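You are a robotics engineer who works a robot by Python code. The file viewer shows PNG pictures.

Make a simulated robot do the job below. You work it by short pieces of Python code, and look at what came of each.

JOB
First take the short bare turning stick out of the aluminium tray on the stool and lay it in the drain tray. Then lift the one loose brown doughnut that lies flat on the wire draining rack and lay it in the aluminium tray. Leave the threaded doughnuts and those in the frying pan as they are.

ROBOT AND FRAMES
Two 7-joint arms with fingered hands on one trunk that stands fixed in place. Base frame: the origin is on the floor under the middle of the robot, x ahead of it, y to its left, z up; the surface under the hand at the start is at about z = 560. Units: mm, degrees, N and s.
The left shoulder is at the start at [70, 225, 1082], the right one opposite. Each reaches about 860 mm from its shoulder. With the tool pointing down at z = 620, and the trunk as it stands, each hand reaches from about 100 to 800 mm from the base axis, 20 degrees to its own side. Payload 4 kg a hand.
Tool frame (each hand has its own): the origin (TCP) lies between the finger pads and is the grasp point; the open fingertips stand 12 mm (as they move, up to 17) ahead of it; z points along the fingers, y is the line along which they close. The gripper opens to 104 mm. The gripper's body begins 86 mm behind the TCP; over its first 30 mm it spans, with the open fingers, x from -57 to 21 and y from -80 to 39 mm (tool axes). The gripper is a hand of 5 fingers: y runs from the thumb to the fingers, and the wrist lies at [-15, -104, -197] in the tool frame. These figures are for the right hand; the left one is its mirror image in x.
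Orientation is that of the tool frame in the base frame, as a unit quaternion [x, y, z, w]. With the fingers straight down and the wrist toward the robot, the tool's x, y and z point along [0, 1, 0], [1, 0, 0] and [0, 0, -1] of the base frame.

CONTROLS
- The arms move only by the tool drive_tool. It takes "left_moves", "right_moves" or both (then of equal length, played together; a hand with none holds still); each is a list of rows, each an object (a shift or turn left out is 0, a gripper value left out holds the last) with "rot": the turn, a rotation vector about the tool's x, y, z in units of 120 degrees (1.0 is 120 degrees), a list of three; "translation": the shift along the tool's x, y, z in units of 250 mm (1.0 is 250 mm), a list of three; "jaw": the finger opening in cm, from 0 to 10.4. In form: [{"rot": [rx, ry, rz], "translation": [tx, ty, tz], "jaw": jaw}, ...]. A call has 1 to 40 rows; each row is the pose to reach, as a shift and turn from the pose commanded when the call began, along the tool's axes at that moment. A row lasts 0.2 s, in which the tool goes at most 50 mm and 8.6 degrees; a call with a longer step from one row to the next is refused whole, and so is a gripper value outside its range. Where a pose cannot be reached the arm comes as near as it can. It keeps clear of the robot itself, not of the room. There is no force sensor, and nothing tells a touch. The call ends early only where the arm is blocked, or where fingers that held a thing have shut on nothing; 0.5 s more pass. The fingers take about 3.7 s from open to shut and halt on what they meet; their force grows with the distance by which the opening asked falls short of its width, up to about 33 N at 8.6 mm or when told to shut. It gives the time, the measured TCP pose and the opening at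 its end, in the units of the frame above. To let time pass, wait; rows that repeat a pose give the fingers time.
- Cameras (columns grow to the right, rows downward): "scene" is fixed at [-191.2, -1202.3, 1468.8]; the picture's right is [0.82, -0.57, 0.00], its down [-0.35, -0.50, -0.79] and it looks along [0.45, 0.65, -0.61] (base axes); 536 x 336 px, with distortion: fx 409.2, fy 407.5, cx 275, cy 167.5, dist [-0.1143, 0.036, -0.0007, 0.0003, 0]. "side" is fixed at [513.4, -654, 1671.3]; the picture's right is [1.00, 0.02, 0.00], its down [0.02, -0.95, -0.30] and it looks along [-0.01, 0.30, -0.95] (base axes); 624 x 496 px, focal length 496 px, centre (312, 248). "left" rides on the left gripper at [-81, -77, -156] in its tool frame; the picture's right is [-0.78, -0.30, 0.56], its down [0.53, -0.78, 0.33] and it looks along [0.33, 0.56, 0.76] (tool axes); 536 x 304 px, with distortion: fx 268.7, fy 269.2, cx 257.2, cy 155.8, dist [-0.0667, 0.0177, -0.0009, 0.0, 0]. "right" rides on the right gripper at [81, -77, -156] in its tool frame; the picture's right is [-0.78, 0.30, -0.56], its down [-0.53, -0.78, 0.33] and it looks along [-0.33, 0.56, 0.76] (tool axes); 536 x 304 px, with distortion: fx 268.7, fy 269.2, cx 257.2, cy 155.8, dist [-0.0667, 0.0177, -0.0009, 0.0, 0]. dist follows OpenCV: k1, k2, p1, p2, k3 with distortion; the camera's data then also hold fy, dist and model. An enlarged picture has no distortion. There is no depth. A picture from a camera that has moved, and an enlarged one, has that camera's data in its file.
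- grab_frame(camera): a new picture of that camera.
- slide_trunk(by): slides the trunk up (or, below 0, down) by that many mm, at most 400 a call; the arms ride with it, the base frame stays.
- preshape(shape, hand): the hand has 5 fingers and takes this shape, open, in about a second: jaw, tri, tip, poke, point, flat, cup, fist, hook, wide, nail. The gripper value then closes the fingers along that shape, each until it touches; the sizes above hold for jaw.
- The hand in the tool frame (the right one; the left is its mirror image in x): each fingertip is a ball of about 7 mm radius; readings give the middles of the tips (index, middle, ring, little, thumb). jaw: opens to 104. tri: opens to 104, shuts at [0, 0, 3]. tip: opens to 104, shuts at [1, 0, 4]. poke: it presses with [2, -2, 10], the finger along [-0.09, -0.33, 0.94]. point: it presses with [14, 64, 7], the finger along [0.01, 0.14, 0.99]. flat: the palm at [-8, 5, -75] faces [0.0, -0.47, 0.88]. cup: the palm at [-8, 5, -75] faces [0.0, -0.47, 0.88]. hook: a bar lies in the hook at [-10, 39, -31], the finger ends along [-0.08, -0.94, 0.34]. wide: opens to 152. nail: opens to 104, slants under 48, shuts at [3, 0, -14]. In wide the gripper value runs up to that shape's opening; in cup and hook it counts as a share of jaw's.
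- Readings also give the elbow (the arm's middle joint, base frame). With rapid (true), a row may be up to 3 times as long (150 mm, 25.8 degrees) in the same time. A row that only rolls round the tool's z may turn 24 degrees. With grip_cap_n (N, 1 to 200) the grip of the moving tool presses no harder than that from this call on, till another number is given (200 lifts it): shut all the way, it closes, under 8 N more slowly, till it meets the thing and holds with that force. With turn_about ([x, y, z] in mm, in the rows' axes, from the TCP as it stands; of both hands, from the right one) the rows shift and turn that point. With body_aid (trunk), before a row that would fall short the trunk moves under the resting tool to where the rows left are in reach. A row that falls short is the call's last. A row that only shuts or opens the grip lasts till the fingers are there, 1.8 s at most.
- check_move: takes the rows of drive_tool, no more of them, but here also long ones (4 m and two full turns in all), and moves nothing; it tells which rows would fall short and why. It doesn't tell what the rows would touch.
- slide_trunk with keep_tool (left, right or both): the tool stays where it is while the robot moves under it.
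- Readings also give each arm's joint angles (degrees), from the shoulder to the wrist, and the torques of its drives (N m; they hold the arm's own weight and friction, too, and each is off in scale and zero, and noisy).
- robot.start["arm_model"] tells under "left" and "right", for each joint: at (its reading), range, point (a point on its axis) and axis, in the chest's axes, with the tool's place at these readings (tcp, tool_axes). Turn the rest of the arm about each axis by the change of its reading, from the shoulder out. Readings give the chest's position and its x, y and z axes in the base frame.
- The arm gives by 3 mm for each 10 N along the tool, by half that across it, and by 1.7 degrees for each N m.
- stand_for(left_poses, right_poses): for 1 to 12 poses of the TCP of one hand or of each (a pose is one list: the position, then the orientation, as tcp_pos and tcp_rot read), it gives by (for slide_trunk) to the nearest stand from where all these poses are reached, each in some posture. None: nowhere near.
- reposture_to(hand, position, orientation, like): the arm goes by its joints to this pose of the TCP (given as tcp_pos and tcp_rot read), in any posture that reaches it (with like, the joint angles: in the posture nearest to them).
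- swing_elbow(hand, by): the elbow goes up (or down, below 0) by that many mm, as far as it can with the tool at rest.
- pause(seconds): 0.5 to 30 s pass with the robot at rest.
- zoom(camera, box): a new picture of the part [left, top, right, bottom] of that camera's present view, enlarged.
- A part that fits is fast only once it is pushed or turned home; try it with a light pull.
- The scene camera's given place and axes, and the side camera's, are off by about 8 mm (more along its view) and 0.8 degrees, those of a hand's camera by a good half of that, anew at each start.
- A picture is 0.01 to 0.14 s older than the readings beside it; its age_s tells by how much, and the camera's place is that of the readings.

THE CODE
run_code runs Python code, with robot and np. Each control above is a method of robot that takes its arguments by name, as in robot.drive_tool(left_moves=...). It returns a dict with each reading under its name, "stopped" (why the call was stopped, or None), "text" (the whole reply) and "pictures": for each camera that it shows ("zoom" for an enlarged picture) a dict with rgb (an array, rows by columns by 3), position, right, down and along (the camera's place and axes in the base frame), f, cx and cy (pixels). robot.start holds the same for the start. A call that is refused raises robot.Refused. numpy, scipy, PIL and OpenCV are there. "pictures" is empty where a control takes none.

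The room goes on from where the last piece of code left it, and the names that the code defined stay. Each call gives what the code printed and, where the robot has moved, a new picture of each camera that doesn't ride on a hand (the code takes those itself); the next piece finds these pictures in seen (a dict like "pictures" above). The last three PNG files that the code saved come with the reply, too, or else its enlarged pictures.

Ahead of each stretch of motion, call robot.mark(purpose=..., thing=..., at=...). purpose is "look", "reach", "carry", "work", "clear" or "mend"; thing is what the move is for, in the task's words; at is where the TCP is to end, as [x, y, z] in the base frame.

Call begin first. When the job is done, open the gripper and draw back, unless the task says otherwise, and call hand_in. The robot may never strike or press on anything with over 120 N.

Request:
begin()

```text
The code runs in /workdir/runs/start0.
clock: 0.0
left_tcp_pos: [535.3, -4.9, 869.0]
left_tcp_rot: [0.707, 0.707, 0.0, -0.001]
left_width: 103.8
left_shape: jaw
left_fingertips: [[-5.9, 58.2, 2.8], [10.5, 58.9, 4.5], [28.2, 60.0, 0.1], [42.9, 56.5, -19.0], [-0.6, -59.9, 1.4]]
left_joint angles: [45.2, -0.1, -41.3, 105.4, 5.7, -111.6, 43.1]
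left_joint torques: [14.85, -2.13, 3.71, 2.78, -0.55, 0.71, 0.05]
left_elbow: [317.0, 212.8, 860.0]
right_tcp_pos: [352.6, -475.9, 919.8]
right_tcp_rot: [0.708, 0.707, 0.0, 0.001]
right_width: 103.7
right_shape: jaw
right_fingertips: [[6.0, 58.1, 3.1], [-11.0, 59.1, 4.9], [-28.0, 59.4, 1.0], [-42.7, 56.7, -19.9], [1.0, -58.6, 1.8]]
right_joint angles: [6.3, 146.5, -49.6, 126.9, 27.3, 10.2, 95.9]
right_joint torques: [4.11, 10.1, 3.93, -4.54, 0.14, -0.06, -0.16]
right_elbow: [52.9, -420.4, 1347.5]
trunk travel left (down, up): [-577.0, 363.0]
chest position: [-0.2, -0.2, 1082.0]
chest axes: [[1.0, -0.0002, -0.0001], [0.0002, 1.0, 0.0002], [0.0001, -0.0002, 1.0]]
at 0 s; pictures: scene, side
```

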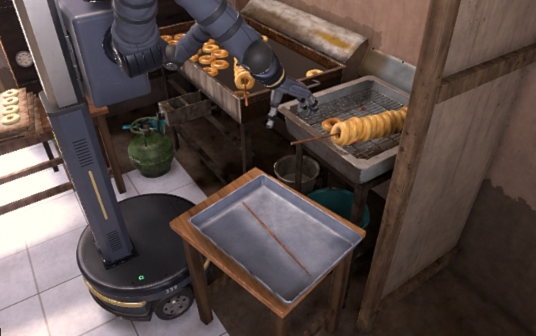

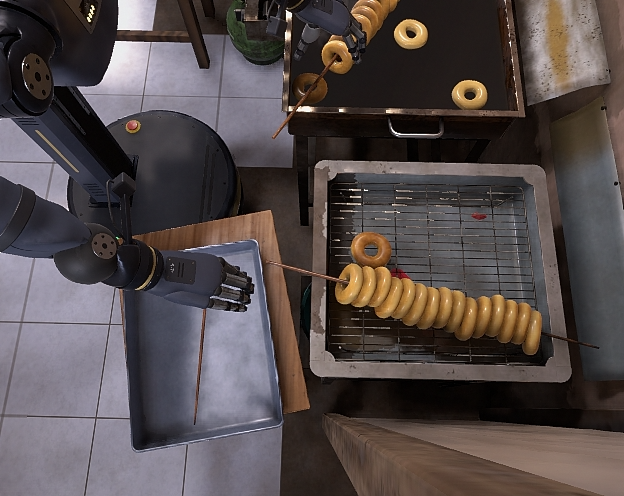

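```python
from PIL import Image
import cv2
print(robot.start.keys())
print(robot.start['arm_model'])
for k,v in robot.start['pictures'].items():
    print(k,{a:b for a,b in v.items() if a!='rgb'})
def sv(p,name,s=2):
    im=Image.fromarray(p['rgb']); im=im.resize((im.width*s,im.height*s),Image.LANCZOS); im.save(name)
r=robot.grab_frame(camera='right'); print(r['pictures'].keys()); pr=r['pictures']['right']; print({a:b for a,b in pr.items() if a!='rgb'})
sv(pr,'right.png')
sv(robot.start['pictures']['scene'],'scene.png'); sv(robot.start['pictures']['side'],'side.png')
```

```text
dict_keys(['stopped', 'text', 'clock', 'left_tcp_pos', 'left_tcp_rot', 'left_width', 'left_shape', 'left_fingertips', 'left_joint angles', 'left_joint torques', 'left_elbow', 'right_tcp_pos', 'right_tcp_rot', 'right_width', 'right_shape', 'right_fingertips', 'right_joint angles', 'right_joint torques', 'right_elbow', 'trunk travel left (down, up)', 'chest position', 'chest axes', 'pictures', 'arm_model'])
{'left': {'at': [45.15, -0.12, -41.31, 105.4, 5.66, -111.56, 43.11], 'range': [[-66.0, 170.0], [-23.0, 147.0], [-147.0, 147.0], [2.0, 144.0], [-164.0, 164.0], [-115.0, 115.0], [-172.0, 172.0]], 'point': [[69.9, 155.2, 0.0], [69.9, 225.2, 0.0], [140.1, 225.0, -69.8], [314.4, 211.3, -222.0], [362.8, 144.7, -163.1], [430.6, 10.6, -15.2], [463.6, 10.7, -59.1]], 'axis': [[0.0, -1.0, 0.0002], [0.7051, 0.0001, 0.7091], [-0.7091, 0.0022, 0.7051], [-0.4665, -0.7513, -0.4668], [-0.3214, 0.6357, -0.7018], [-0.5455, -0.7301, -0.4115], [-0.6017, -0.0006, 0.7987]], 'slides': [False, False, False, False, False, False, False], 'tcp': [535.0, -4.2, -212.4], 'tool_axes': [[-0.0004, 1.0, 0.0004], [1.0, 0.0004, -0.0001], [-0.0001, 0.0004, -1.0]]}, 'right': {'at': [6.29, 146.55, -49.6, 126.93, 27.32, 10.23, 95.93],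 'range': [[-66.0, 170.0], [-23.0, 147.0], [-147.0, 147.0], [2.0, 144.0], [-164.0, 164.0], [-115.0, 115.0], [-172.0, 172.0]], 'point': [[69.9, -154.8, 0.1], [69.9, -224.8, 0.1], [60.8, -279.4, 82.2], [53.5, -419.4, 266.9], [120.5, -453.4, 199.1], [248.4, -490.6, 35.7], [281.5, -490.6, -8.2]], 'axis': [[0.0, -1.0, 0.0002], [-0.994, 0.0, -0.1097], [-0.0915, -0.5511, 0.8294], [0.7177, 0.5408, 0.4386], [0.6068, -0.1768, -0.775], [0.7945, 0.1031, 0.5985], [0.6017, -0.0001, -0.7987]], 'slides': [False, False, False, False, False, False, False], 'tcp': [352.8, -475.6, -161.5], 'tool_axes': [[0.0002, 1.0, 0.0001], [1.0, -0.0002, -0.0001], [-0.0001, 0.0001, -1.0]]}}
scene {'position': array([ -191.2, -1202.3,  1468.8]), 'right': array([ 0.8226, -0.5686,  0.    ]), 'down': array([-0.3479, -0.5034, -0.7909]), 'along': array([ 0.4497,  0.6506, -0.6119]), 'f': 409.2, 'cx': 275.0, 'cy': 167.5, 'fy': 407.5, 'dist': array([-0.1143,  0.036 , -0.0007,  0.0003,  0.    ]), 'model': 'radial', 'age_s': 0.073}
right {'position': array([ 275.1, -393.5, 1075.2]), 'right': array([ 0.2968, -0.7766,  0.5557]), 'down': array([-0.7772, -0.5346, -0.3319]), 'along': array([ 0.5548, -0.3333, -0.7622]), 'f': 268.7, 'cx': 257.2, 'cy': 155.8, 'fy': 269.2, 'dist': array([-0.0667,  0.0177, -0.0009,  0.    ,  0.    ]), 'model': 'radial', 'age_s': 0.048}
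left {'position': array([ 458.4,  -86.1, 1025. ]), 'right': array([-0.2969, -0.7759, -0.5566]), 'down': array([-0.7781,  0.5345, -0.33  ]), 'along': array([ 0.5535,  0.3352, -0.7624]), 'f': 268.7, 'cx': 257.2, 'cy': 155.8, 'fy': 269.2, 'dist': array([-0.0667,  0.0177, -0.0009,  0.    ,  0.    ]), 'model': 'radial', 'age_s': 0.048}
side {'position': array([ 513.4, -654. , 1671.3]), 'right': array([0.9998, 0.0219, 0.    ]), 'down': array([ 0.0209, -0.9529, -0.3026]), 'along': array([-0.0066,  0.3025, -0.9531]), 'f': 495.8, 'cx': 312.0, 'cy': 248.0, 'age_s': 0.119}
dict_keys(['right'])
{'position': array([ 275.1, -393.5, 1075.2]), 'right': array([ 0.2968, -0.7766,  0.5557]), 'down': array([-0.7772, -0.5346, -0.3319]), 'along': array([ 0.5548, -0.3333, -0.7622]), 'f': 268.7, 'cx': 257.2, 'cy': 155.8, 'fy': 269.2, 'dist': array([-0.0667,  0.0177, -0.0009,  0.    ,  0.    ]), 'model': 'radial', 'age_s': 0.048}
at 0 s; pictures: right.png, scene.png, side.png
```

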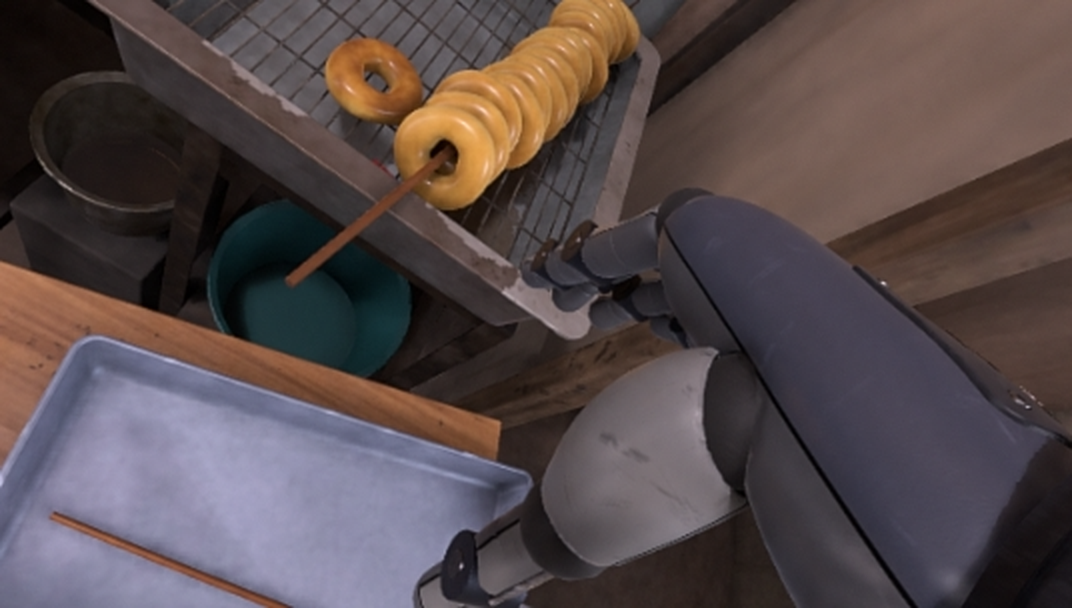

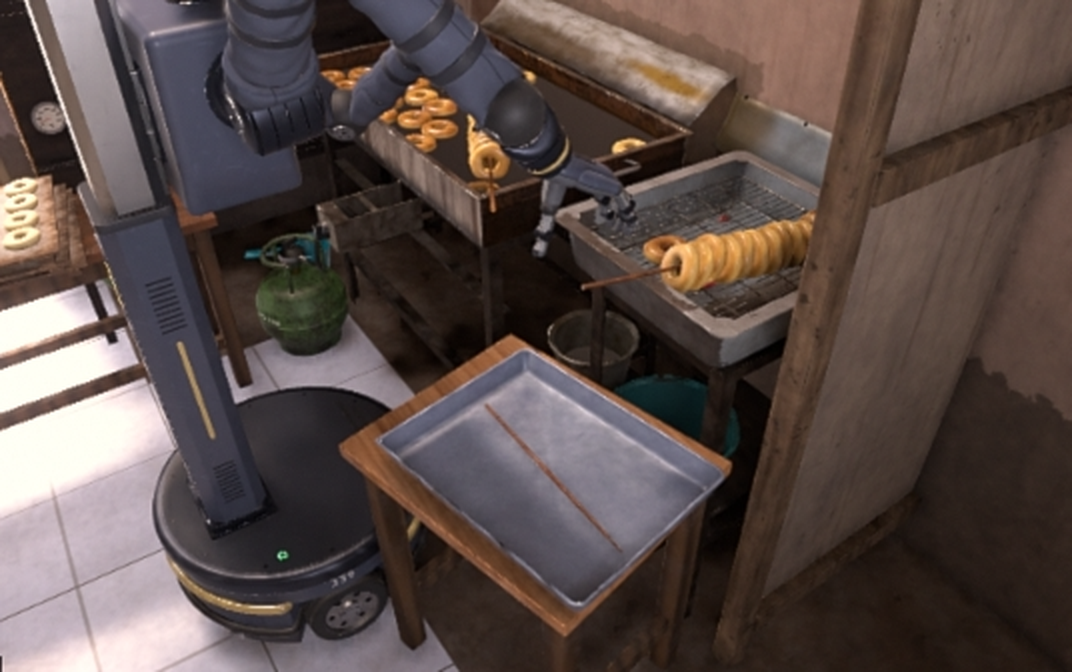

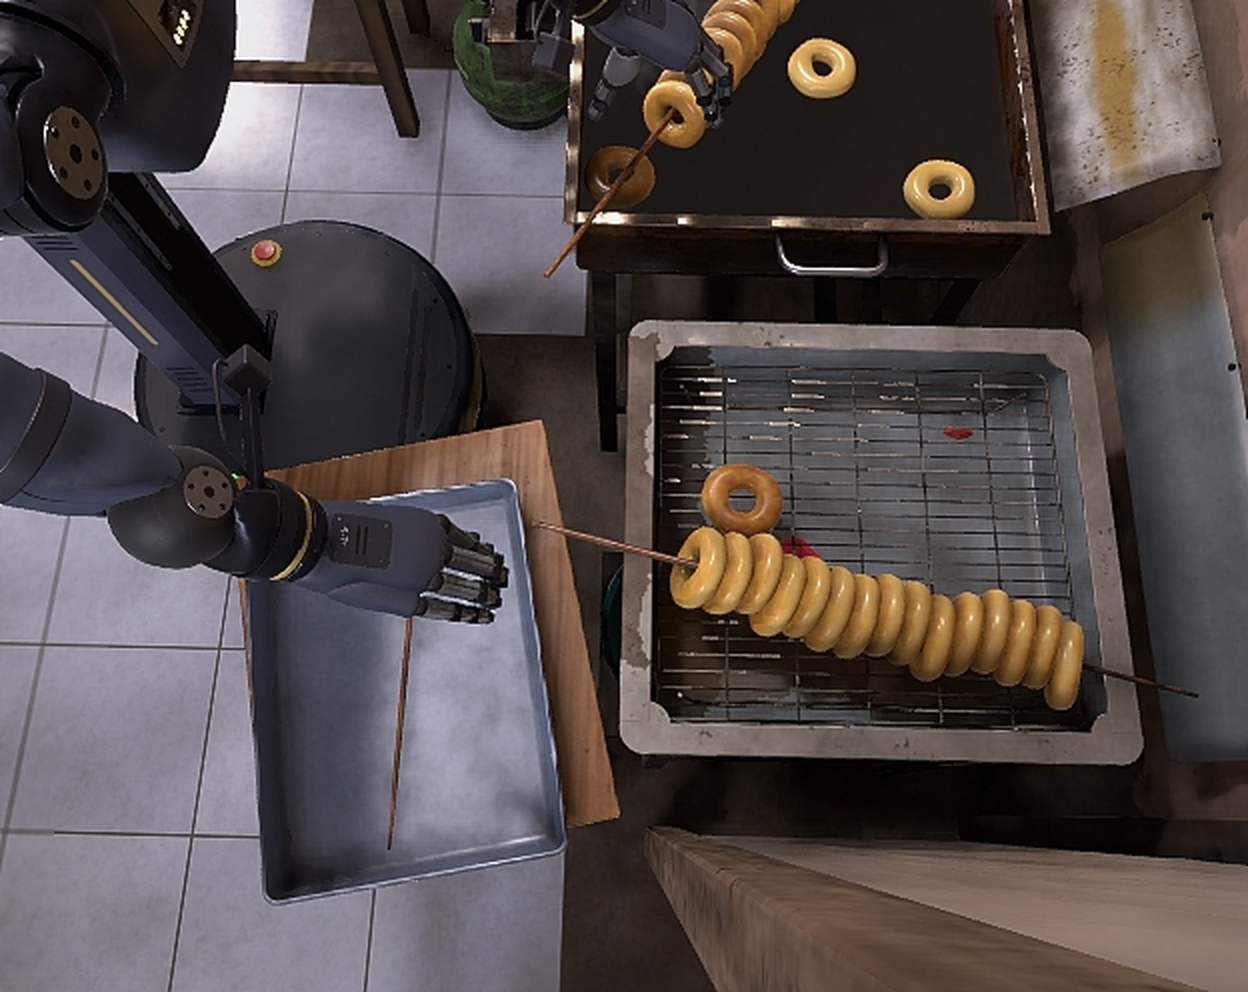

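```python
from scipy.spatial.transform import Rotation as Rot
def Kd(p):
    K=np.array([[p['f'],0,p['cx']],[0,p.get('fy',p['f']),p['cy']],[0,0,1.]])
    d=np.array(p['dist']) if 'dist' in p and p['dist'] is not None else np.zeros(5)
    return K,d
def ray(p,u,v):
    K,d=Kd(p)
    x=cv2.undistortPointsIter(np.array([[[u,v]]],float),K,d,None,None,(3,50,1e-9))[0,0]
    D=x[0]*p['right']+x[1]*p['down']+p['along']
    return np.array(p['position']),D/np.linalg.norm(D)
def proj(p,X):
    K,d=Kd(p)
    X=np.atleast_2d(X)-p['position']
    c=np.stack([X@p['right'],X@p['down'],X@p['along']],1)
    return cv2.projectPoints(c,np.zeros(3),np.zeros(3),K,d)[0][:,0]
def onz(p,u,v,z):
    o,D=ray(p,u,v); return o+D*(z-o[2])/D[2]
def tri(*obs):
    A=np.zeros((3,3));b=np.zeros(3);rs=[ray(*o) for o in obs]
    for o,D in rs:
        M=np.eye(3)-np.outer(D,D);A+=M;b+=M@o
    X=np.linalg.solve(A,b)
    return X.round(1),[round(float(np.linalg.norm(np.cross(X-o,D))),1) for o,D in rs]
def zm(cam,box,name=None):
    p=robot.zoom(camera=cam,box=box)['pictures']['zoom']
    if name: Image.fromarray(p['rgb']).save(name)
    return p
z1=zm('scene',[160,155,380,325],'z1.png')
z2=zm('side',[100,195,340,465],'z2.png')
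z3=zm('right',[0,140,290,304],'z3.png')
for z in (z1,z2,z3): print(z['rgb'].shape,{a:b for a,b in z.items() if a!='rgb'})
```

```text
(332, 536, 3) {'position': array([ -191.2, -1202.3,  1468.8]), 'right': array([ 0.8226, -0.5686,  0.    ]), 'down': array([-0.3479, -0.5034, -0.7909]), 'along': array([ 0.4497,  0.6506, -0.6119]), 'f': 775.2, 'cx': 277.8, 'cy': 23.9, 'age_s': 0.073}
(496, 624, 3) {'position': array([ 513.4, -654. , 1671.3]), 'right': array([0.9998, 0.0219, 0.    ]), 'down': array([ 0.0209, -0.9529, -0.3026]), 'along': array([-0.0066,  0.3025, -0.9531]), 'f': 910.8, 'cx': 481.0, 'cy': 97.4, 'age_s': 0.119}
(306, 536, 3) {'position': array([ 275.1, -393.5, 1075.2]), 'right': array([ 0.2968, -0.7766,  0.5557]), 'down': array([-0.7772, -0.5346, -0.3319]), 'along': array([ 0.5548, -0.3333, -0.7622]), 'f': 469.2, 'cx': 477.4, 'cy': 29.6, 'age_s': 0.048}
at 0 s; pictures: z1.png, z2.png, z3.png
```

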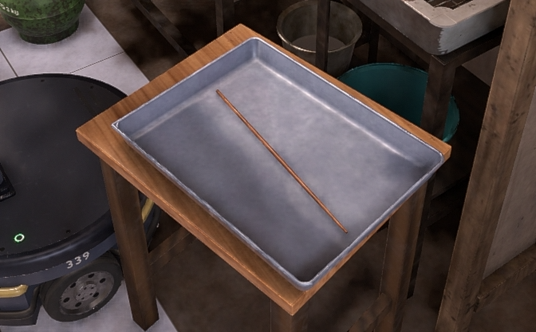

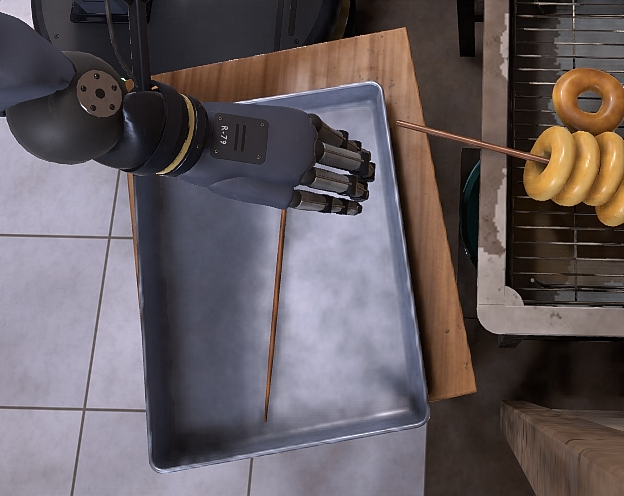

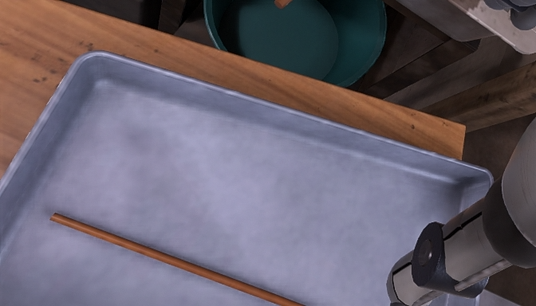

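```python
z4=zm('scene',[265,65,425,195],'z4.png')
z5=zm('side',[260,140,610,400],'z5.png')
z6=zm('right',[40,0,340,180],'z6.png')
for z in (z4,z5,z6): print(z['rgb'].shape,{a:b for a,b in z.items() if a!='rgb'})
```

```text
(332, 536, 3) {'position': array([ -191.2, -1202.3,  1468.8]), 'right': array([ 0.8226, -0.5686,  0.    ]), 'down': array([-0.3479, -0.5034, -0.7909]), 'along': array([ 0.4497,  0.6506, -0.6119]), 'f': 1019.2, 'cx': 89.6, 'cy': 261.7, 'age_s': 0.073}
(496, 624, 3) {'position': array([ 513.4, -654. , 1671.3]), 'right': array([0.9998, 0.0219, 0.    ]), 'down': array([ 0.0209, -0.9529, -0.3026]), 'along': array([-0.0066,  0.3025, -0.9531]), 'f': 884.0, 'cx': 92.7, 'cy': 208.8, 'age_s': 0.119}
(306, 536, 3) {'position': array([ 275.1, -393.5, 1075.2]), 'right': array([ 0.2968, -0.7766,  0.5557]), 'down': array([-0.7772, -0.5346, -0.3319]), 'along': array([ 0.5548, -0.3333, -0.7622]), 'f': 435.8, 'cx': 384.5, 'cy': 265.1, 'age_s': 0.048}
at 0 s; pictures: z4.png, z5.png, z6.png
```

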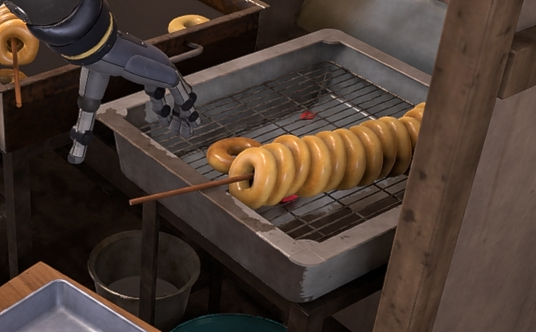

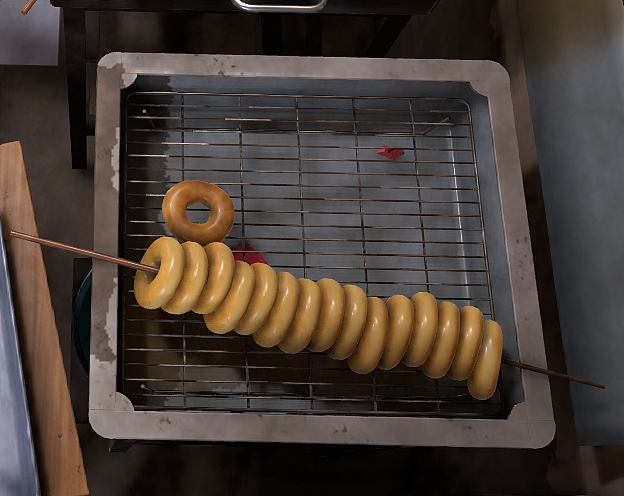

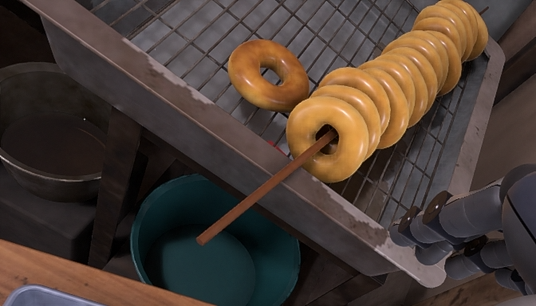

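```python
print('stick far end',tri((z1,217.5,90.5),(z3,52,216.5)))
print('stick near end',tri((z1,347.5,232.5),(z2,265.5,422)))
print('long stick end',tri((z4,130,202),(z5,11,233.5),(z6,199,241)),tri((z4,130,202),(z5,11,233.5)),tri((z5,11,233.5),(z6,199,241)),tri((z4,130,202),(z6,199,241)))
print('stool corner far',tri((z1,240,23.5),(z2,405.5,28)))
print('stool corner right',tri((z1,451,147),(z2,475.5,392),(z3,465.5,126)))
print('donut',tri((z4,235,151),(z5,198,212),(z6,269,75)))
print('drain far right corner',tri((z4,329,29),(z5,504,64)))
print('drain near left corner',tri((z4,305,268),(z5,93,434),(z6,438,286)))
print('drain far left corner',tri((z4,97,110),(z5,101,56)))
print('red',tri((z4,307,115),(z5,390,152)))
print('rack corner',tri((z4,328,62),(z5,468,101)))
print('tray corner far',tri((z1,255,37.5),(z2,379,84),(z3,91,53)))
print('tray corner right',tri((z1,444,156),(z2,427,422),(z3,493,173)))
print('tray corner near',tri((z1,304,288),(z2,154,470)))
pl=robot.grab_frame(camera='left')['pictures']['left']; sv(pl,'left.png')
```

```text
stick far end (array([ 272. , -340.5,  573.7]), [6.5, 6.5])
stick near end (array([ 272. , -699.3,  578.1]), [2.2, 2.2])
long stick end (array([ 423.4, -391.9,  771. ]), [4.6, 5.9, 6.9]) (array([ 422.1, -399.9,  778.7]), [0.1, 0.1]) (array([ 422.5, -390. ,  762.9]), [5.6, 5.6]) (array([ 428. , -386.3,  766.4]), [4.2, 4.2])
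stool corner far (array([ 405.9, -214.7,  578.2]), [0.7, 0.7])
stool corner right (array([ 511.9, -657. ,  562.9]), [6.1, 5.7, 5.9])
donut (array([ 623.8, -356. ,  752.2]), [6.0, 7.3, 8.1])
drain far right corner (array([ 963. , -191.8,  779.4]), [0.6, 0.6])
drain near left corner (array([ 517.1, -598.3,  762.7]), [2.6, 5.4, 5.0])
drain far left corner (array([ 514.4, -194.5,  780.9]), [2.9, 2.9])
red (array([ 857.2, -266.8,  695.2]), [0.9, 0.9])
rack corner (array([ 935.2, -222.3,  743.5]), [2.1, 2.1])
tray corner far (array([ 380.8, -295.8,  608.3]), [4.7, 6.1, 8.4])
tray corner right (array([ 458.5, -689.9,  605. ]), [5.0, 4.7, 4.9])
tray corner near (array([ 160.4, -749.5,  603.4]), [1.5, 1.5])
at 0 s; pictures: left.png
```

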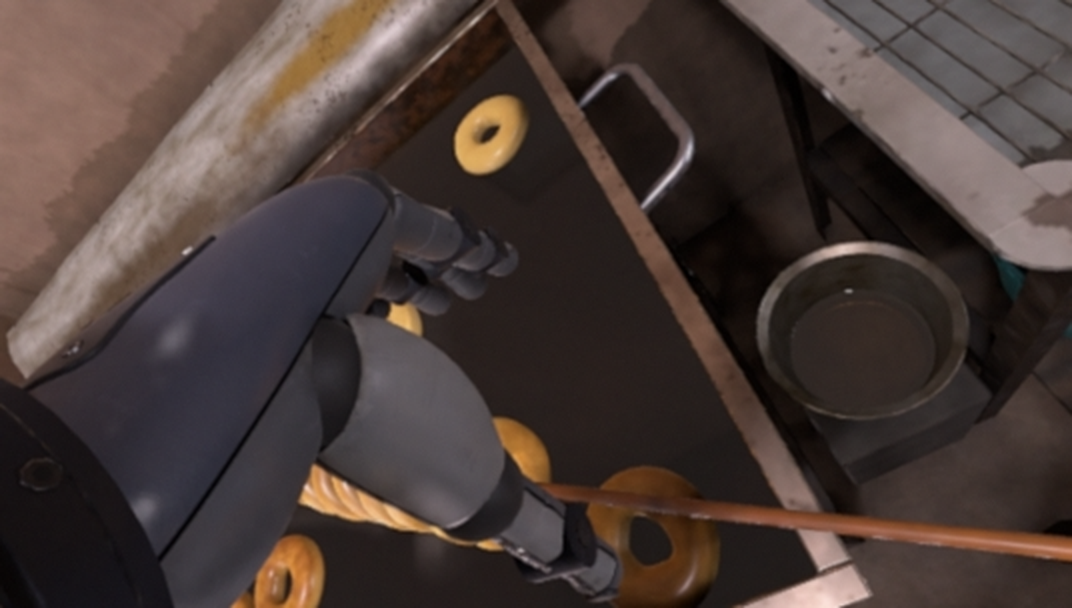

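```python
from PIL import ImageDraw
base={'scene':robot.start['pictures']['scene'],'side':robot.start['pictures']['side'],'right':pr,'left':pl}
def patch(cam,uv,mag=6,S=300):
    p0=base[cam]; H,W=p0['rgb'].shape[:2]
    w,h=W/mag,H/mag
    l=float(np.clip(uv[0]-w/2,0,W-w)); t=float(np.clip(uv[1]-h/2,0,H-h))
    z=zm(cam,[int(l),int(t),int(l+w),int(t+h)])
    o,D=ray(p0,*uv)
    zz=dict(z); 
    for k in ('position','right','down','along'): zz[k]=p0[k]
    c=proj(zz,o+D*500)[0]
    Hh,Ww=z['rgb'].shape[:2]
    x0=int(np.clip(c[0]-S/2,0,Ww-S)); y0=int(np.clip(c[1]-S/2,0,Hh-S))
    q=dict(z); q['rgb']=z['rgb'][y0:y0+S,x0:x0+S].copy(); q['cx']=z['cx']-x0; q['cy']=z['cy']-y0; q['cam']=cam
    return q
def mosaic(ps,name,cols=4,S=300,gam=0.8):
    rows=(len(ps)+cols-1)//cols
    M=np.zeros((rows*S,cols*S,3),np.uint8); out=[]
    for i,q in enumerate(ps):
        if q is None: out.append(None); continue
        r,c=divmod(i,cols); h,w=q['rgb'].shape[:2]
        M[r*S:r*S+h,c*S:c*S+w]=(255*(q['rgb']/255.)**gam).astype(np.uint8)
        M[r*S,:]=255; M[:,c*S]=255
        qq=dict(q); qq['cx']=q['cx']+c*S; qq['cy']=q['cy']+r*S; out.append(qq)
    Image.fromarray(M).save(name); return out
def pX(cam,X,mag=6): return patch(cam,proj(base[cam],X)[0],mag)
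F={'longend':[423,-392,771],'stoolR':[512,-657,563],'drainNL':[535,-575,772],'donut':[624,-356,752]}
ps=[]
for cam in ('scene','side','right'):
    for k,X in F.items(): ps.append(pX(cam,X,6 if cam!='right' else 4))
m1=mosaic(ps,'m1.png')
ps=[pX('scene',[272,-340,574]),pX('right',[272,-340,574],4),pX('scene',[272,-699,578]),pX('side',[272,-699,578]),
    pX('scene',[406,-215,578]),pX('side',[406,-215,578]),pX('scene',[294,-475,918]),pX('scene',[411,-490,918]),
    pX('right',[294,-475,918],3),pX('right',[411,-490,918],3),pX('side',[411,-490,925],4),pX('side',[476,-5,868])]
m2=mosaic(ps,'m2.png')
```

```text
at 0 s; pictures: m1.png, m2.png
```

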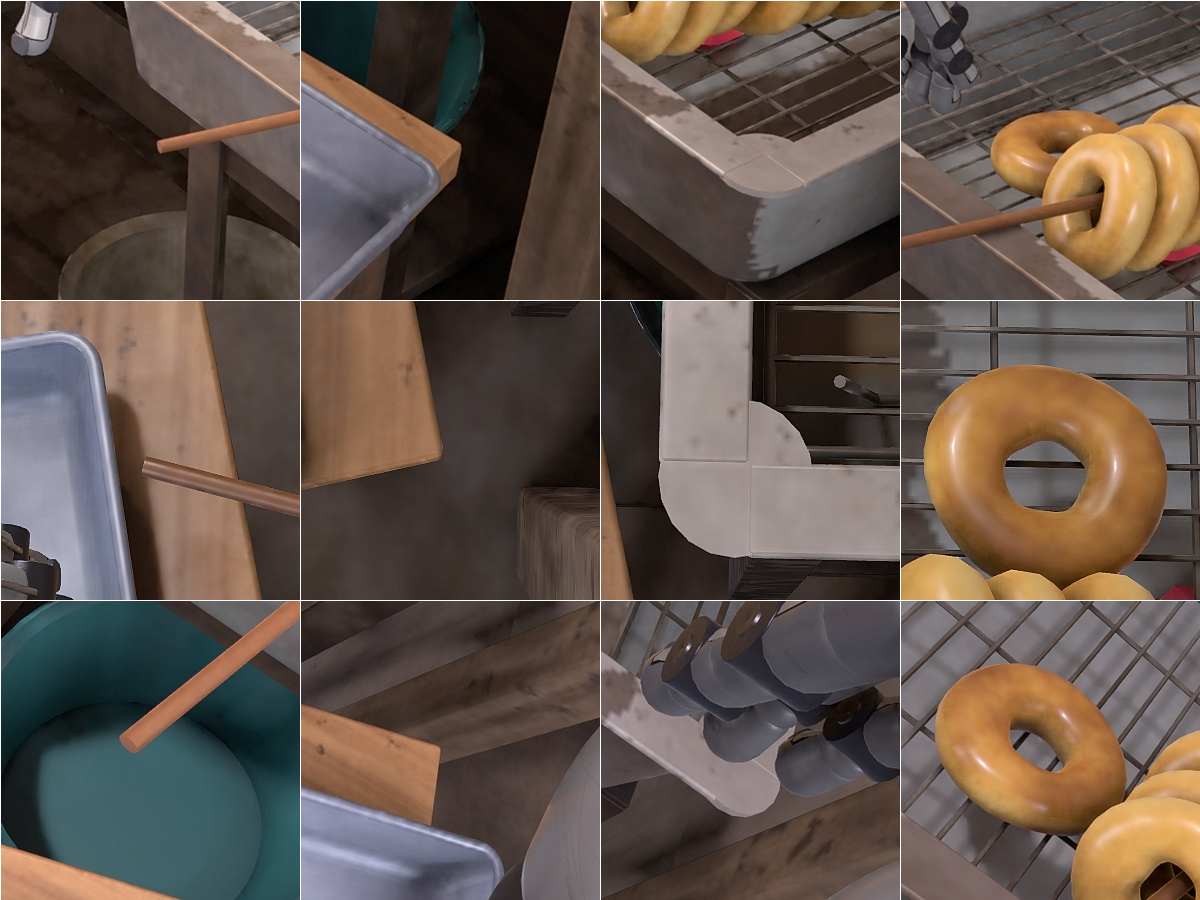

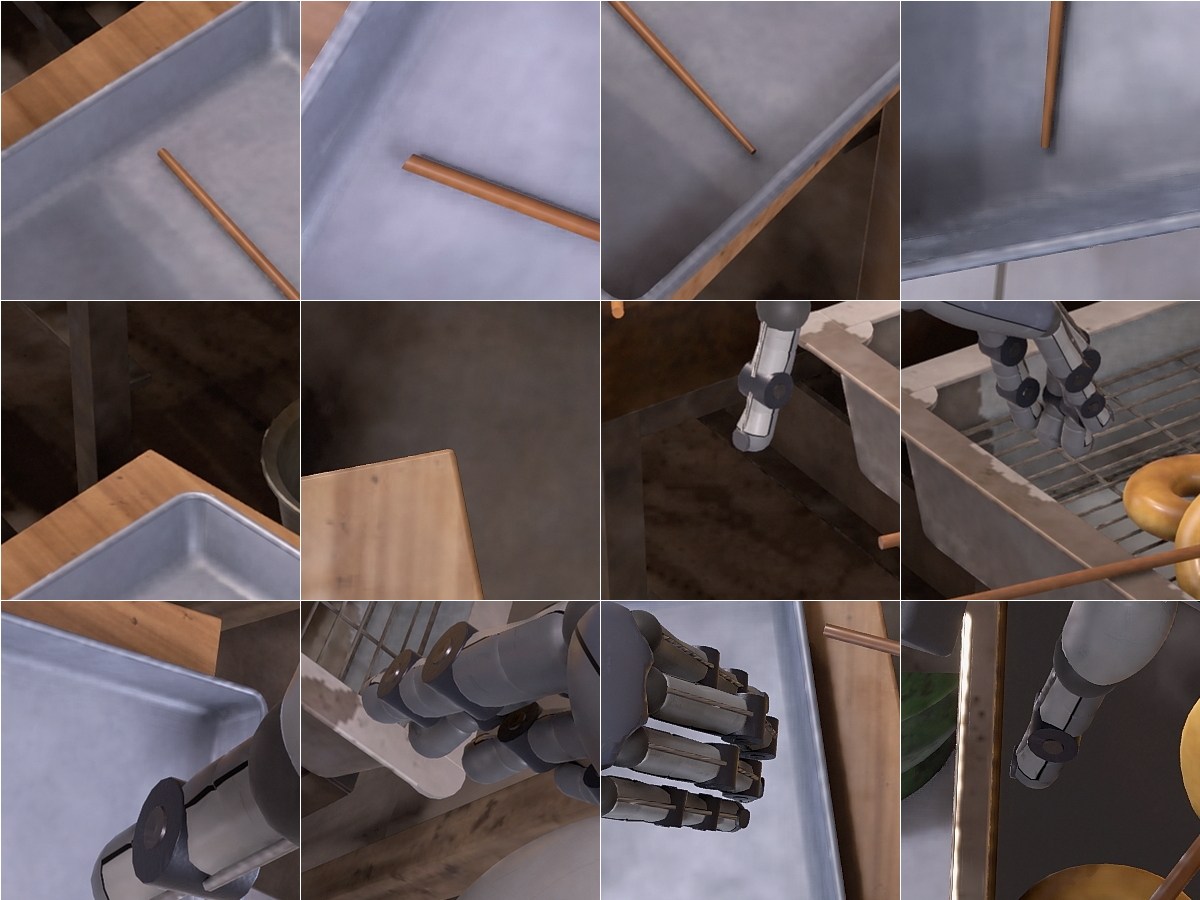

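```python
ps=[patch('scene',[243,103]),patch('side',[286,110]),patch('left',[420,284],4),patch('scene',[246,103]),
    patch('scene',[344,66]),patch('side',[520,113]),patch('left',[250,10],4),patch('side',[275,137]),
    pX('scene',[535,-210,775]),pX('side',[535,-210,775]),patch('left',[510,105],4),pX('right',[535,-330,775],3)]
m3=mosaic(ps,'m3.png',gam=0.7)
```

```text
at 0 s; pictures: m3.png
```

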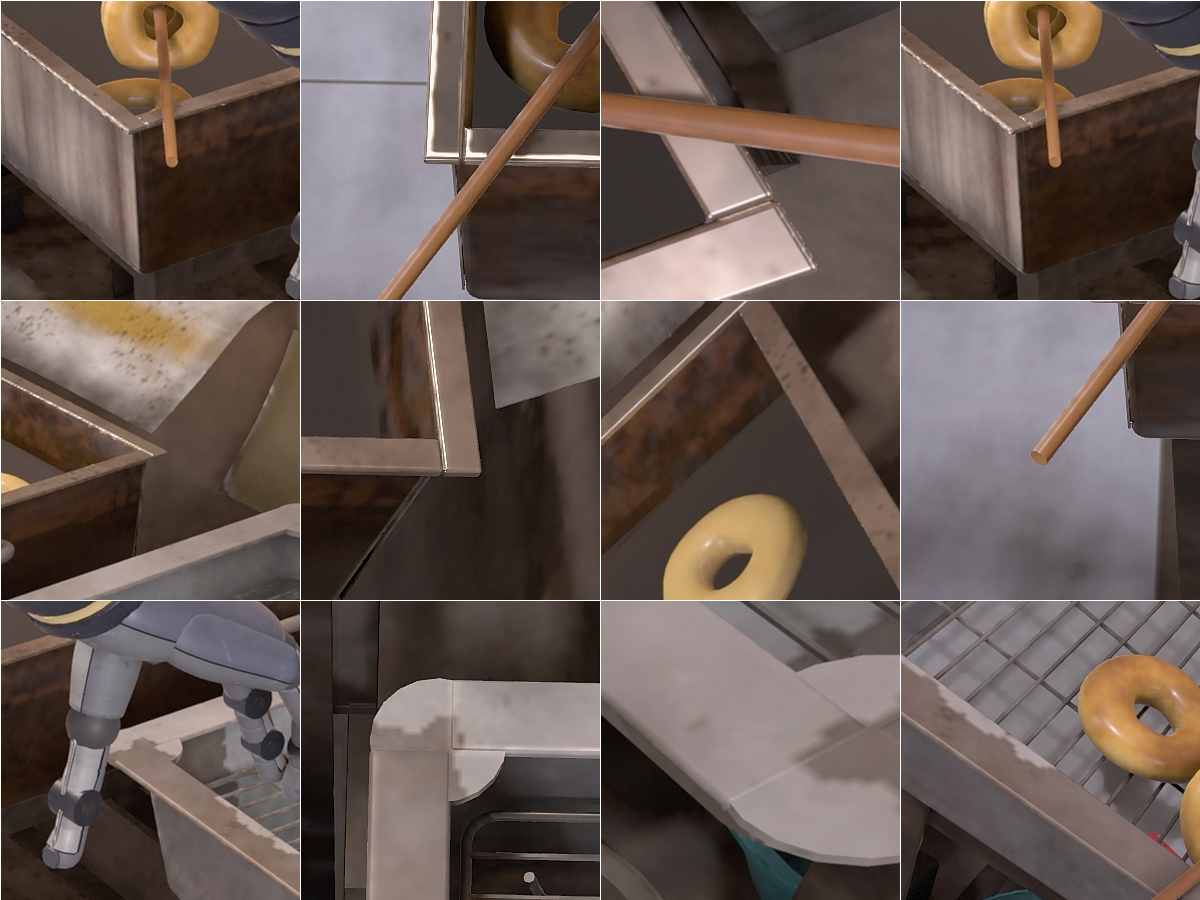

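```python
from scipy.optimize import least_squares
cams=['scene','side','right','left']
def fixc(p,cam,par=None):
    par=CP[cam] if par is None else par
    R0=np.stack([p['right'],p['down'],p['along']],1)
    U,_,Vt=np.linalg.svd(R0); R0=U@Vt
    R1=R0@Rot.from_rotvec(np.radians(par[:3])).as_matrix()
    q=dict(p); q['position']=p['position']+R0@par[3:]; q['right'],q['down'],q['along']=R1.T
    return q
def tips(r,h='right'):
    R=Rot.from_quat(r[h+'_tcp_rot']); return np.array(r[h+'_tcp_pos'])+R.apply(np.array(r[h+'_fingertips']))
T=tips(robot.start); TL=tips(robot.start,'left')
OBS=[]
def ob(n,p,u,v,s=2.0,cam=None): OBS.append((n,{k:w for k,w in p.items() if k!='rgb'},cam or p['cam'],u,v,s))
ob('longend',m1[0],160,146.5);ob('longend',m1[4],144,466.5);ob('longend',m1[8],130,742)
ob('stoolR',m1[1],461,144);ob('stoolR',m1[5],442,456);ob('stoolR',m1[9],440,747)
ob('NLc',m1[2],767,155);ob('NLc',m1[6],750,463)
ob('NLa',m1[2],722,177);ob('NLa',m1[6],660,460)
ob('NLb',m1[2],805,184);ob('NLb',m1[6],751,555)
ob('sA',m2[0],162,152);ob('sA',m2[1],408,161)
ob('sB',m2[2],754,151);ob('sB',m2[3],1045.5,148)
ob('stoolF',m2[4],151,450);ob('stoolF',m2[5],453,449)
ob('rthumb',m2[6],752,434,4)
ob('lthumb',m2[11],1037,765,5)
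ob('rindex',m2[9],388,700,8);ob('rmiddle',m2[9],433,733,8);ob('rring',m2[9],487,761,8)
ob('rlittle',m2[7],1025,415,5)
ob('panL',m3[0],132,132);ob('panL',m3[1],425,161);ob('panL',m3[2],816,268,3)
ob('panLi',m3[0],138,117);ob('panLi',m3[1],464,128);ob('panLi',m3[2],706,222,3)
ob('panR',m3[4],166,452);ob('panR',m3[5],481,473)
ob('panRi',m3[4],138,450,3);ob('panRi',m3[5],438,439);ob('panRi',m3[6],740,313,3)
ob('panstick',m3[0],172,162);ob('panstick',m3[7],1039,458)
ob('FLc',m3[9],451,750);ob('FLc',m3[10],865,726,3)
ob('FLa',m3[9],453,680);ob('FLa',m3[10],731,801,3)
ob('don',m1[7],1045,476,4);ob('don',m1[11],1032,748,4);ob('don',m1[3],1058,152,5)
KNOWN={'rthumb':T[4],'lthumb':TL[4],'rindex':T[0],'rmiddle':T[1],'rring':T[2],'rlittle':T[3]}
SAMEZ=[(['stoolR','stoolF'],1),(['NLc','NLa','NLb','FLc','FLa'],1),(['panL','panLi','panR','panRi'],1),(['sA','sB'],1.5)]
CP={c:np.zeros(6) for c in cams}
def BA(verbose=True):
    global CP,PT
    names=sorted({o[0] for o in OBS})
    X0=[]
    for n in names:
        X0.append(KNOWN[n] if n in KNOWN else tri(*[(fixc(o[1],o[2]),o[3],o[4]) for o in OBS if o[0]==n])[0])
    x0=np.concatenate([np.concatenate([CP[c] for c in cams]),np.ravel(X0)])
    def res(x):
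        cp={c:x[6*i:6*i+6] for i,c in enumerate(cams)}; P=dict(zip(names,x[24:].reshape(-1,3)))
        r=[]
        for n,p,c,u,v,s in OBS: r+=list((proj(fixc(p,c,cp[c]),P[n])[0]-[u,v])/s)
        for c in cams:
            k=1 if c in('scene','side') else .55
            r+=list(cp[c]/(k*np.array([.5,.5,.5,5,5,8])))
        for n in KNOWN:
            if n in P: r+=list((P[n]-KNOWN[n])/1.2)
        for g,s in SAMEZ:
            zs=np.array([P[n][2] for n in g]); r+=list((zs-zs.mean())/s)
        return np.array(r)
    s=least_squares(res,x0)
    CP={c:s.x[6*i:6*i+6] for i,c in enumerate(cams)}; PT=dict(zip(names,s.x[24:].reshape(-1,3)))
    C=np.sqrt(np.diag(np.linalg.inv(s.jac.T@s.jac)))[24:].reshape(-1,3)
    if verbose:
        print('cost',s.cost)
        for c in cams: print(c,CP[c].round(2))
        for n,c in zip(names,C): print(n,PT[n].round(1),c.round(1),[ (o[2],(s.fun[2*i:2*i+2]*o[5]).round(1).tolist()) for i,o in enumerate(OBS) if o[0]==n])
BA()
```

```text
cost 79.66537946544892
scene [-0.36 -0.17  0.05  7.09  1.36 -5.15]
side [-1.000e-02  1.500e-01 -5.000e-02  6.450e+00  2.770e+00 -1.197e+01]
right [-0.13  0.63 -0.1   2.93  2.74 13.67]
left [-0.16 -0.45 -0.25 -2.1   2.59  5.81]
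FLa [ 545.1 -177.1  759.9] [1.6 1.7 2.2] [('side', [-0.7, 1.2]), ('left', [-1.3, 0.1])]
FLc [ 545.4 -203.4  759.7] [1.6 1.7 2.2] [('side', [1.2, 0.2]), ('left', [0.7, 1.6])]
NLa [ 517.  -582.8  758.7] [1.7 1.7 2.1] [('scene', [-0.2, -1.8]), ('side', [-0.3, 0.6])]
NLb [ 545.3 -610.3  759. ] [1.8 1.8 2.1] [('scene', [-0.7, -1.1]), ('side', [0.1, 0.6])]
NLc [ 544.9 -583.3  759.4] [1.8 1.7 2.1] [('scene', [-2.5, -0.3]), ('side', [1.1, 1.2])]
don [ 633.9 -361.9  737. ] [2.2 1.8 3.2] [('side', [-1.0, -3.1]), ('right', [1.5, 0.7]), ('scene', [4.2, 3.2])]
longend [ 428.6 -398.2  763.6] [1.4 1.3 2.1] [('scene', [-1.1, 1.0]), ('side', [0.3, -1.3]), ('right', [1.2, 0.3])]
lthumb [477.   -6.1 867.1] [1.1 1.1 1.2] [('side', [-9.1, -4.3])]
panL [445.1 -62.5 758.5] [1.5 2.  2.5] [('scene', [-2.1, 0.6]), ('side', [0.8, -0.3]), ('left', [0.7, -0.8])]
panLi [458.5 -48.3 758.4] [1.5 2.  2.5] [('scene', [-1.1, 0.7]), ('side', [0.7, -0.6]), ('left', [0.8, -0.4])]
panR [964.9 -62.3 758.2] [3.3 2.9 2.7] [('scene', [0.6, -0.8]), ('side', [-0.3, -0.1])]
panRi [950.8 -49.2 758.3] [3.2 2.7 2.5] [('scene', [2.0, -0.6]), ('side', [-0.6, 0.8]), ('left', [-3.2, 0.3])]
panstick [ 430.9 -137.6  777. ] [1.4 2.1 2.7] [('scene', [0.6, 0.3]), ('side', [-0.2, -0.3])]
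rindex [ 410.9 -470.5  917.2] [1.1 1.1 1.1] [('right', [-7.9, -0.5])]
rlittle [ 404.9 -514.9  939.9] [1.1 1.1 1.1] [('scene', [43.2, 3.1])]
rmiddle [ 411.9 -487.4  915.5] [1.1 1.1 1.1] [('right', [-8.1, 1.0])]
rring [ 412.1 -504.4  919.4] [1.1 1.1 1.1] [('right', [-7.3, 1.0])]
rthumb [ 295.2 -475.7  917.8] [1.1 1.1 1.1] [('scene', [-7.3, -0.4])]
sA [ 275.2 -350.7  565.6] [1.8 2.  3.3] [('scene', [-0.0, -0.2]), ('right', [0.0, 0.1])]
sB [ 275.2 -705.3  566. ] [2.  2.2 3.2] [('scene', [0.1, 0.2]), ('side', [0.0, -0.1])]
stoolF [ 413.5 -207.6  556.7] [1.7 2.  3.2] [('scene', [0.3, 0.6]), ('side', [-0.0, -0.3])]
stoolR [ 518.5 -665.3  556.5] [2.1 2.  3. ] [('scene', [-0.6, 0.4]), ('side', [0.0, -0.3]), ('right', [1.1, -0.3])]
at 0 s; pictures: none, as the robot has not moved
```

```python
OBS=[o for o in OBS if o[0]!='rlittle']
BA()
im=Image.open('m2.png'); d=ImageDraw.Draw(im)
for i in (6,7,8,9,10):
    for X in T:
        q=fixc(m2[i],m2[i]['cam']); u,v=proj(q,X)[0]; rr=7*q['f']/((X-q['position'])@q['along'])
        r_,c_=divmod(i,4)
        if c_*300<u<c_*300+300 and r_*300<v<r_*300+300: d.ellipse([u-rr,v-rr,u+rr,v+rr],outline='red')
im.save('m2o.png')
```

```text
cost 15.982860472977038
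scene [-0.34  0.01  0.08 -2.66 -1.57  6.22]
side [ 0.05  0.07  0.12  2.79 -0.24 -3.81]
right [-0.18  0.43 -0.06  1.69  2.83  9.89]
left [-0.18 -0.38 -0.08 -1.93  5.03  3.3 ]
FLa [ 540.2 -175.9  762.9] [1.6 1.7 2.3] [('side', [-0.6, 1.2]), ('left', [-1.2, 0.3])]
FLc [ 540.5 -201.9  762.8] [1.6 1.7 2.3] [('side', [1.3, 0.2]), ('left', [0.7, 1.8])]
NLa [ 511.3 -577.3  761.7] [1.8 1.8 2.3] [('scene', [0.6, -1.7]), ('side', [-0.6, 0.2])]
NLb [ 539.2 -604.6  762. ] [1.9 1.8 2.3] [('scene', [0.1, -0.9]), ('side', [-0.2, 0.3])]
NLc [ 538.9 -577.9  762.5] [1.8 1.8 2.3] [('scene', [-1.7, -0.2]), ('side', [0.7, 0.8])]
don [ 627.5 -359.1  741. ] [2.3 1.8 3.3] [('side', [-1.0, -3.6]), ('right', [1.5, 1.5]), ('scene', [5.1, 2.5])]
longend [ 424.3 -394.8  767.3] [1.4 1.3 2.2] [('scene', [0.5, 0.1]), ('side', [-0.1, -0.5]), ('right', [0.1, 0.3])]
lthumb [475.7  -5.8 867.4] [1.1 1.1 1.2] [('side', [-1.8, -2.1])]
panL [441.4 -62.  761.4] [1.5 2.  2.6] [('scene', [-1.6, 0.3]), ('side', [0.6, -0.1]), ('left', [0.5, -0.6])]
panLi [454.7 -48.  761.3] [1.5 2.1 2.6] [('scene', [-0.6, 0.4]), ('side', [0.6, -0.5]), ('left', [0.7, -0.2])]
panR [955.6 -63.7 761.3] [3.4 2.9 2.8] [('scene', [1.0, 0.1]), ('side', [-0.3, -0.4])]
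panRi [941.7 -50.5 761.2] [3.3 2.7 2.6] [('scene', [2.3, 0.4]), ('side', [-0.6, 0.4]), ('left', [-2.6, -0.2])]
panstick [ 427.2 -135.9  779.2] [1.5 2.1 2.8] [('scene', [0.9, 0.5]), ('side', [-0.4, -0.5])]
rindex [ 410.7 -470.2  916.9] [1.1 1.1 1.1] [('right', [-2.7, -0.5])]
rmiddle [ 411.8 -487.2  915.2] [1.1 1.1 1.1] [('right', [-3.5, 0.5])]
rring [ 412.  -504.2  919.1] [1.1 1.1 1.1] [('right', [-3.4, 0.1])]
rthumb [ 293.8 -474.2  918.5] [1.1 1.1 1.1] [('scene', [2.5, 3.0])]
sA [ 271.6 -347.4  570.9] [1.8 2.  3.4] [('scene', [-0.8, -0.1]), ('right', [0.3, -0.2])]
sB [ 271.3 -697.8  571. ] [2.  2.3 3.3] [('scene', [-0.0, 0.0]), ('side', [0.0, -0.0])]
stoolF [ 409.4 -205.7  562. ] [1.8 2.  3.3] [('scene', [-0.0, 0.1]), ('side', [0.0, -0.0])]
stoolR [ 512.4 -658.9  562. ] [2.1 2.1 3.1] [('scene', [-0.7, 0.1]), ('side', [0.3, 0.0]), ('right', [0.5, 0.0])]
at 0 s; pictures: m2o.png
```

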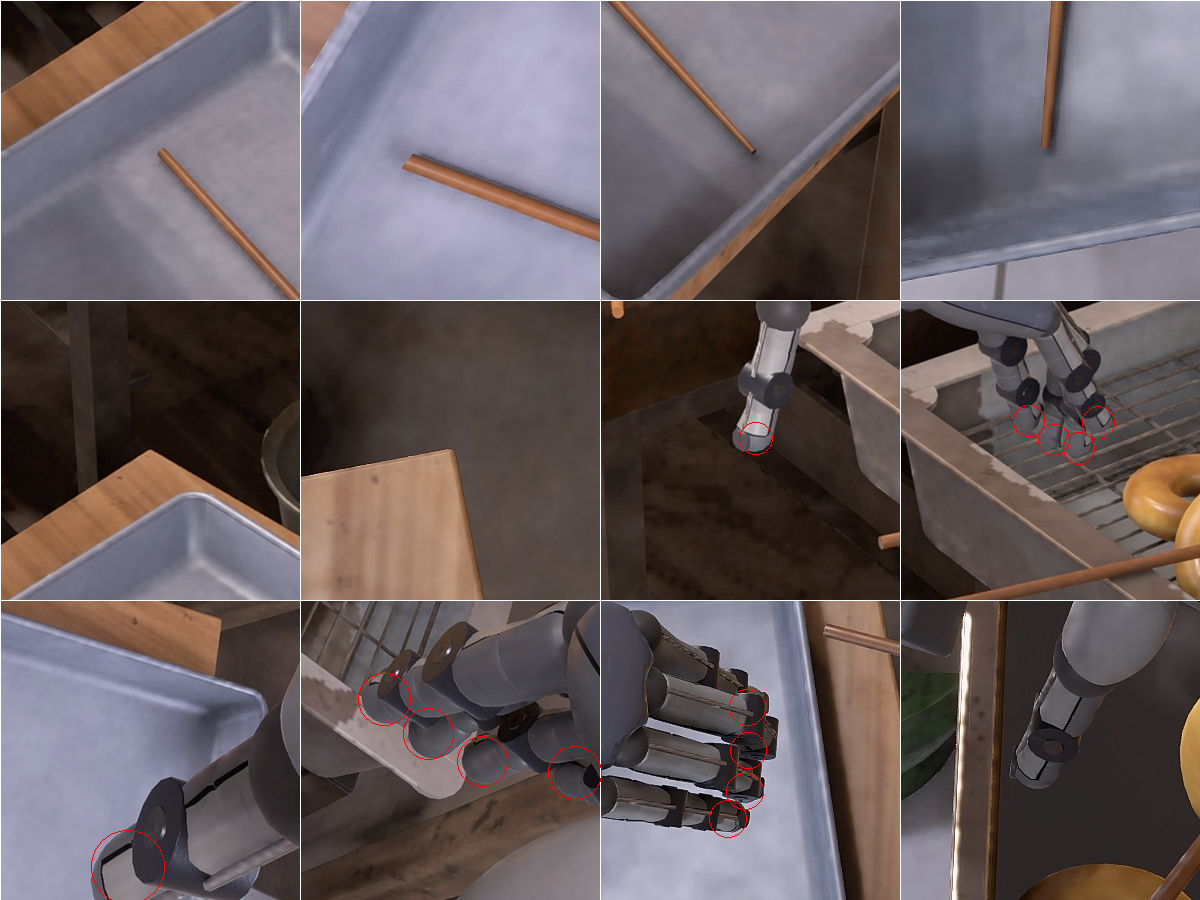

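```python
S=fixc(z5,'side')
print('stick widths', 19*(( PT['sA']-pr['position'])@pr['along'])/m2[1]['f'], 9*1040/m2[3]['f'])
for n,uv,z in [('rackFL',(128,93),727),('rackFR',(470,99),727),('rackNR',(503,415),727),('rimFLi',(122,74),762),('rimFRi',(487,81),762),('rimNRi',(526,418),762),('longfar',(605,386),765),('long0',(156,270),766),('don_l',(162,210),741),('don_r',(234,212),741),('don_t',(196,180),741)]:
    print(n,onz(S,*uv,z).round(0))
S0=fixc(base['side'],'side')
print('post',onz(S0,323,414,0).round(0),onz(S0,350,416,0).round(0))
def Rdown(psi): return Rot.from_euler('z',psi,degrees=True)*Rot.from_matrix(np.array([[0,1,0],[1,0,0],[0,0,-1.]]).T)
for psi in (50,60,70,80):
    for x in (680,700,720,740):
        r=robot.stand_for(right_poses=[[x,-290,725]+list(Rdown(psi).as_quat())])
        print(psi,x,r['text'][:150].replace('\n',' | '))
za=zm('side',[325,205,445,315],'za.png'); zb=zm('right',[140,0,290,110],'zb.png'); zc=zm('side',[150,300,250,430],'zc.png')
```

```text
stick widths 7.155288968081423 3.1463242461931493
rackFL [ 549. -209.  727.]
rackFR [ 950. -209.  727.]
rackNR [ 945. -571.  727.]
rimFLi [ 541. -202.  762.]
rimFRi [ 956. -203.  762.]
rimNRi [ 952. -577.  762.]
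longfar [1035. -544.  765.]
long0 [ 579. -432.  766.]
don_l [ 588. -357.  741.]
don_r [ 667. -358.  741.]
don_t [ 626. -321.  741.]
post [ 553. -679.    0.] [ 639. -683.    0.]
50 680 by: -100.0
50 700 by: -100.0
50 720 by: None
50 740 by: None
60 680 by: -100.0
60 700 by: None
60 720 by: None
60 740 by: None
70 680 by: None
70 700 by: None
70 720 by: None
70 740 by: None
80 680 by: None
80 700 by: None
80 720 by: None
80 740 by: None
at 0 s; pictures: scene, side, za.png, zb.png, zc.png
```

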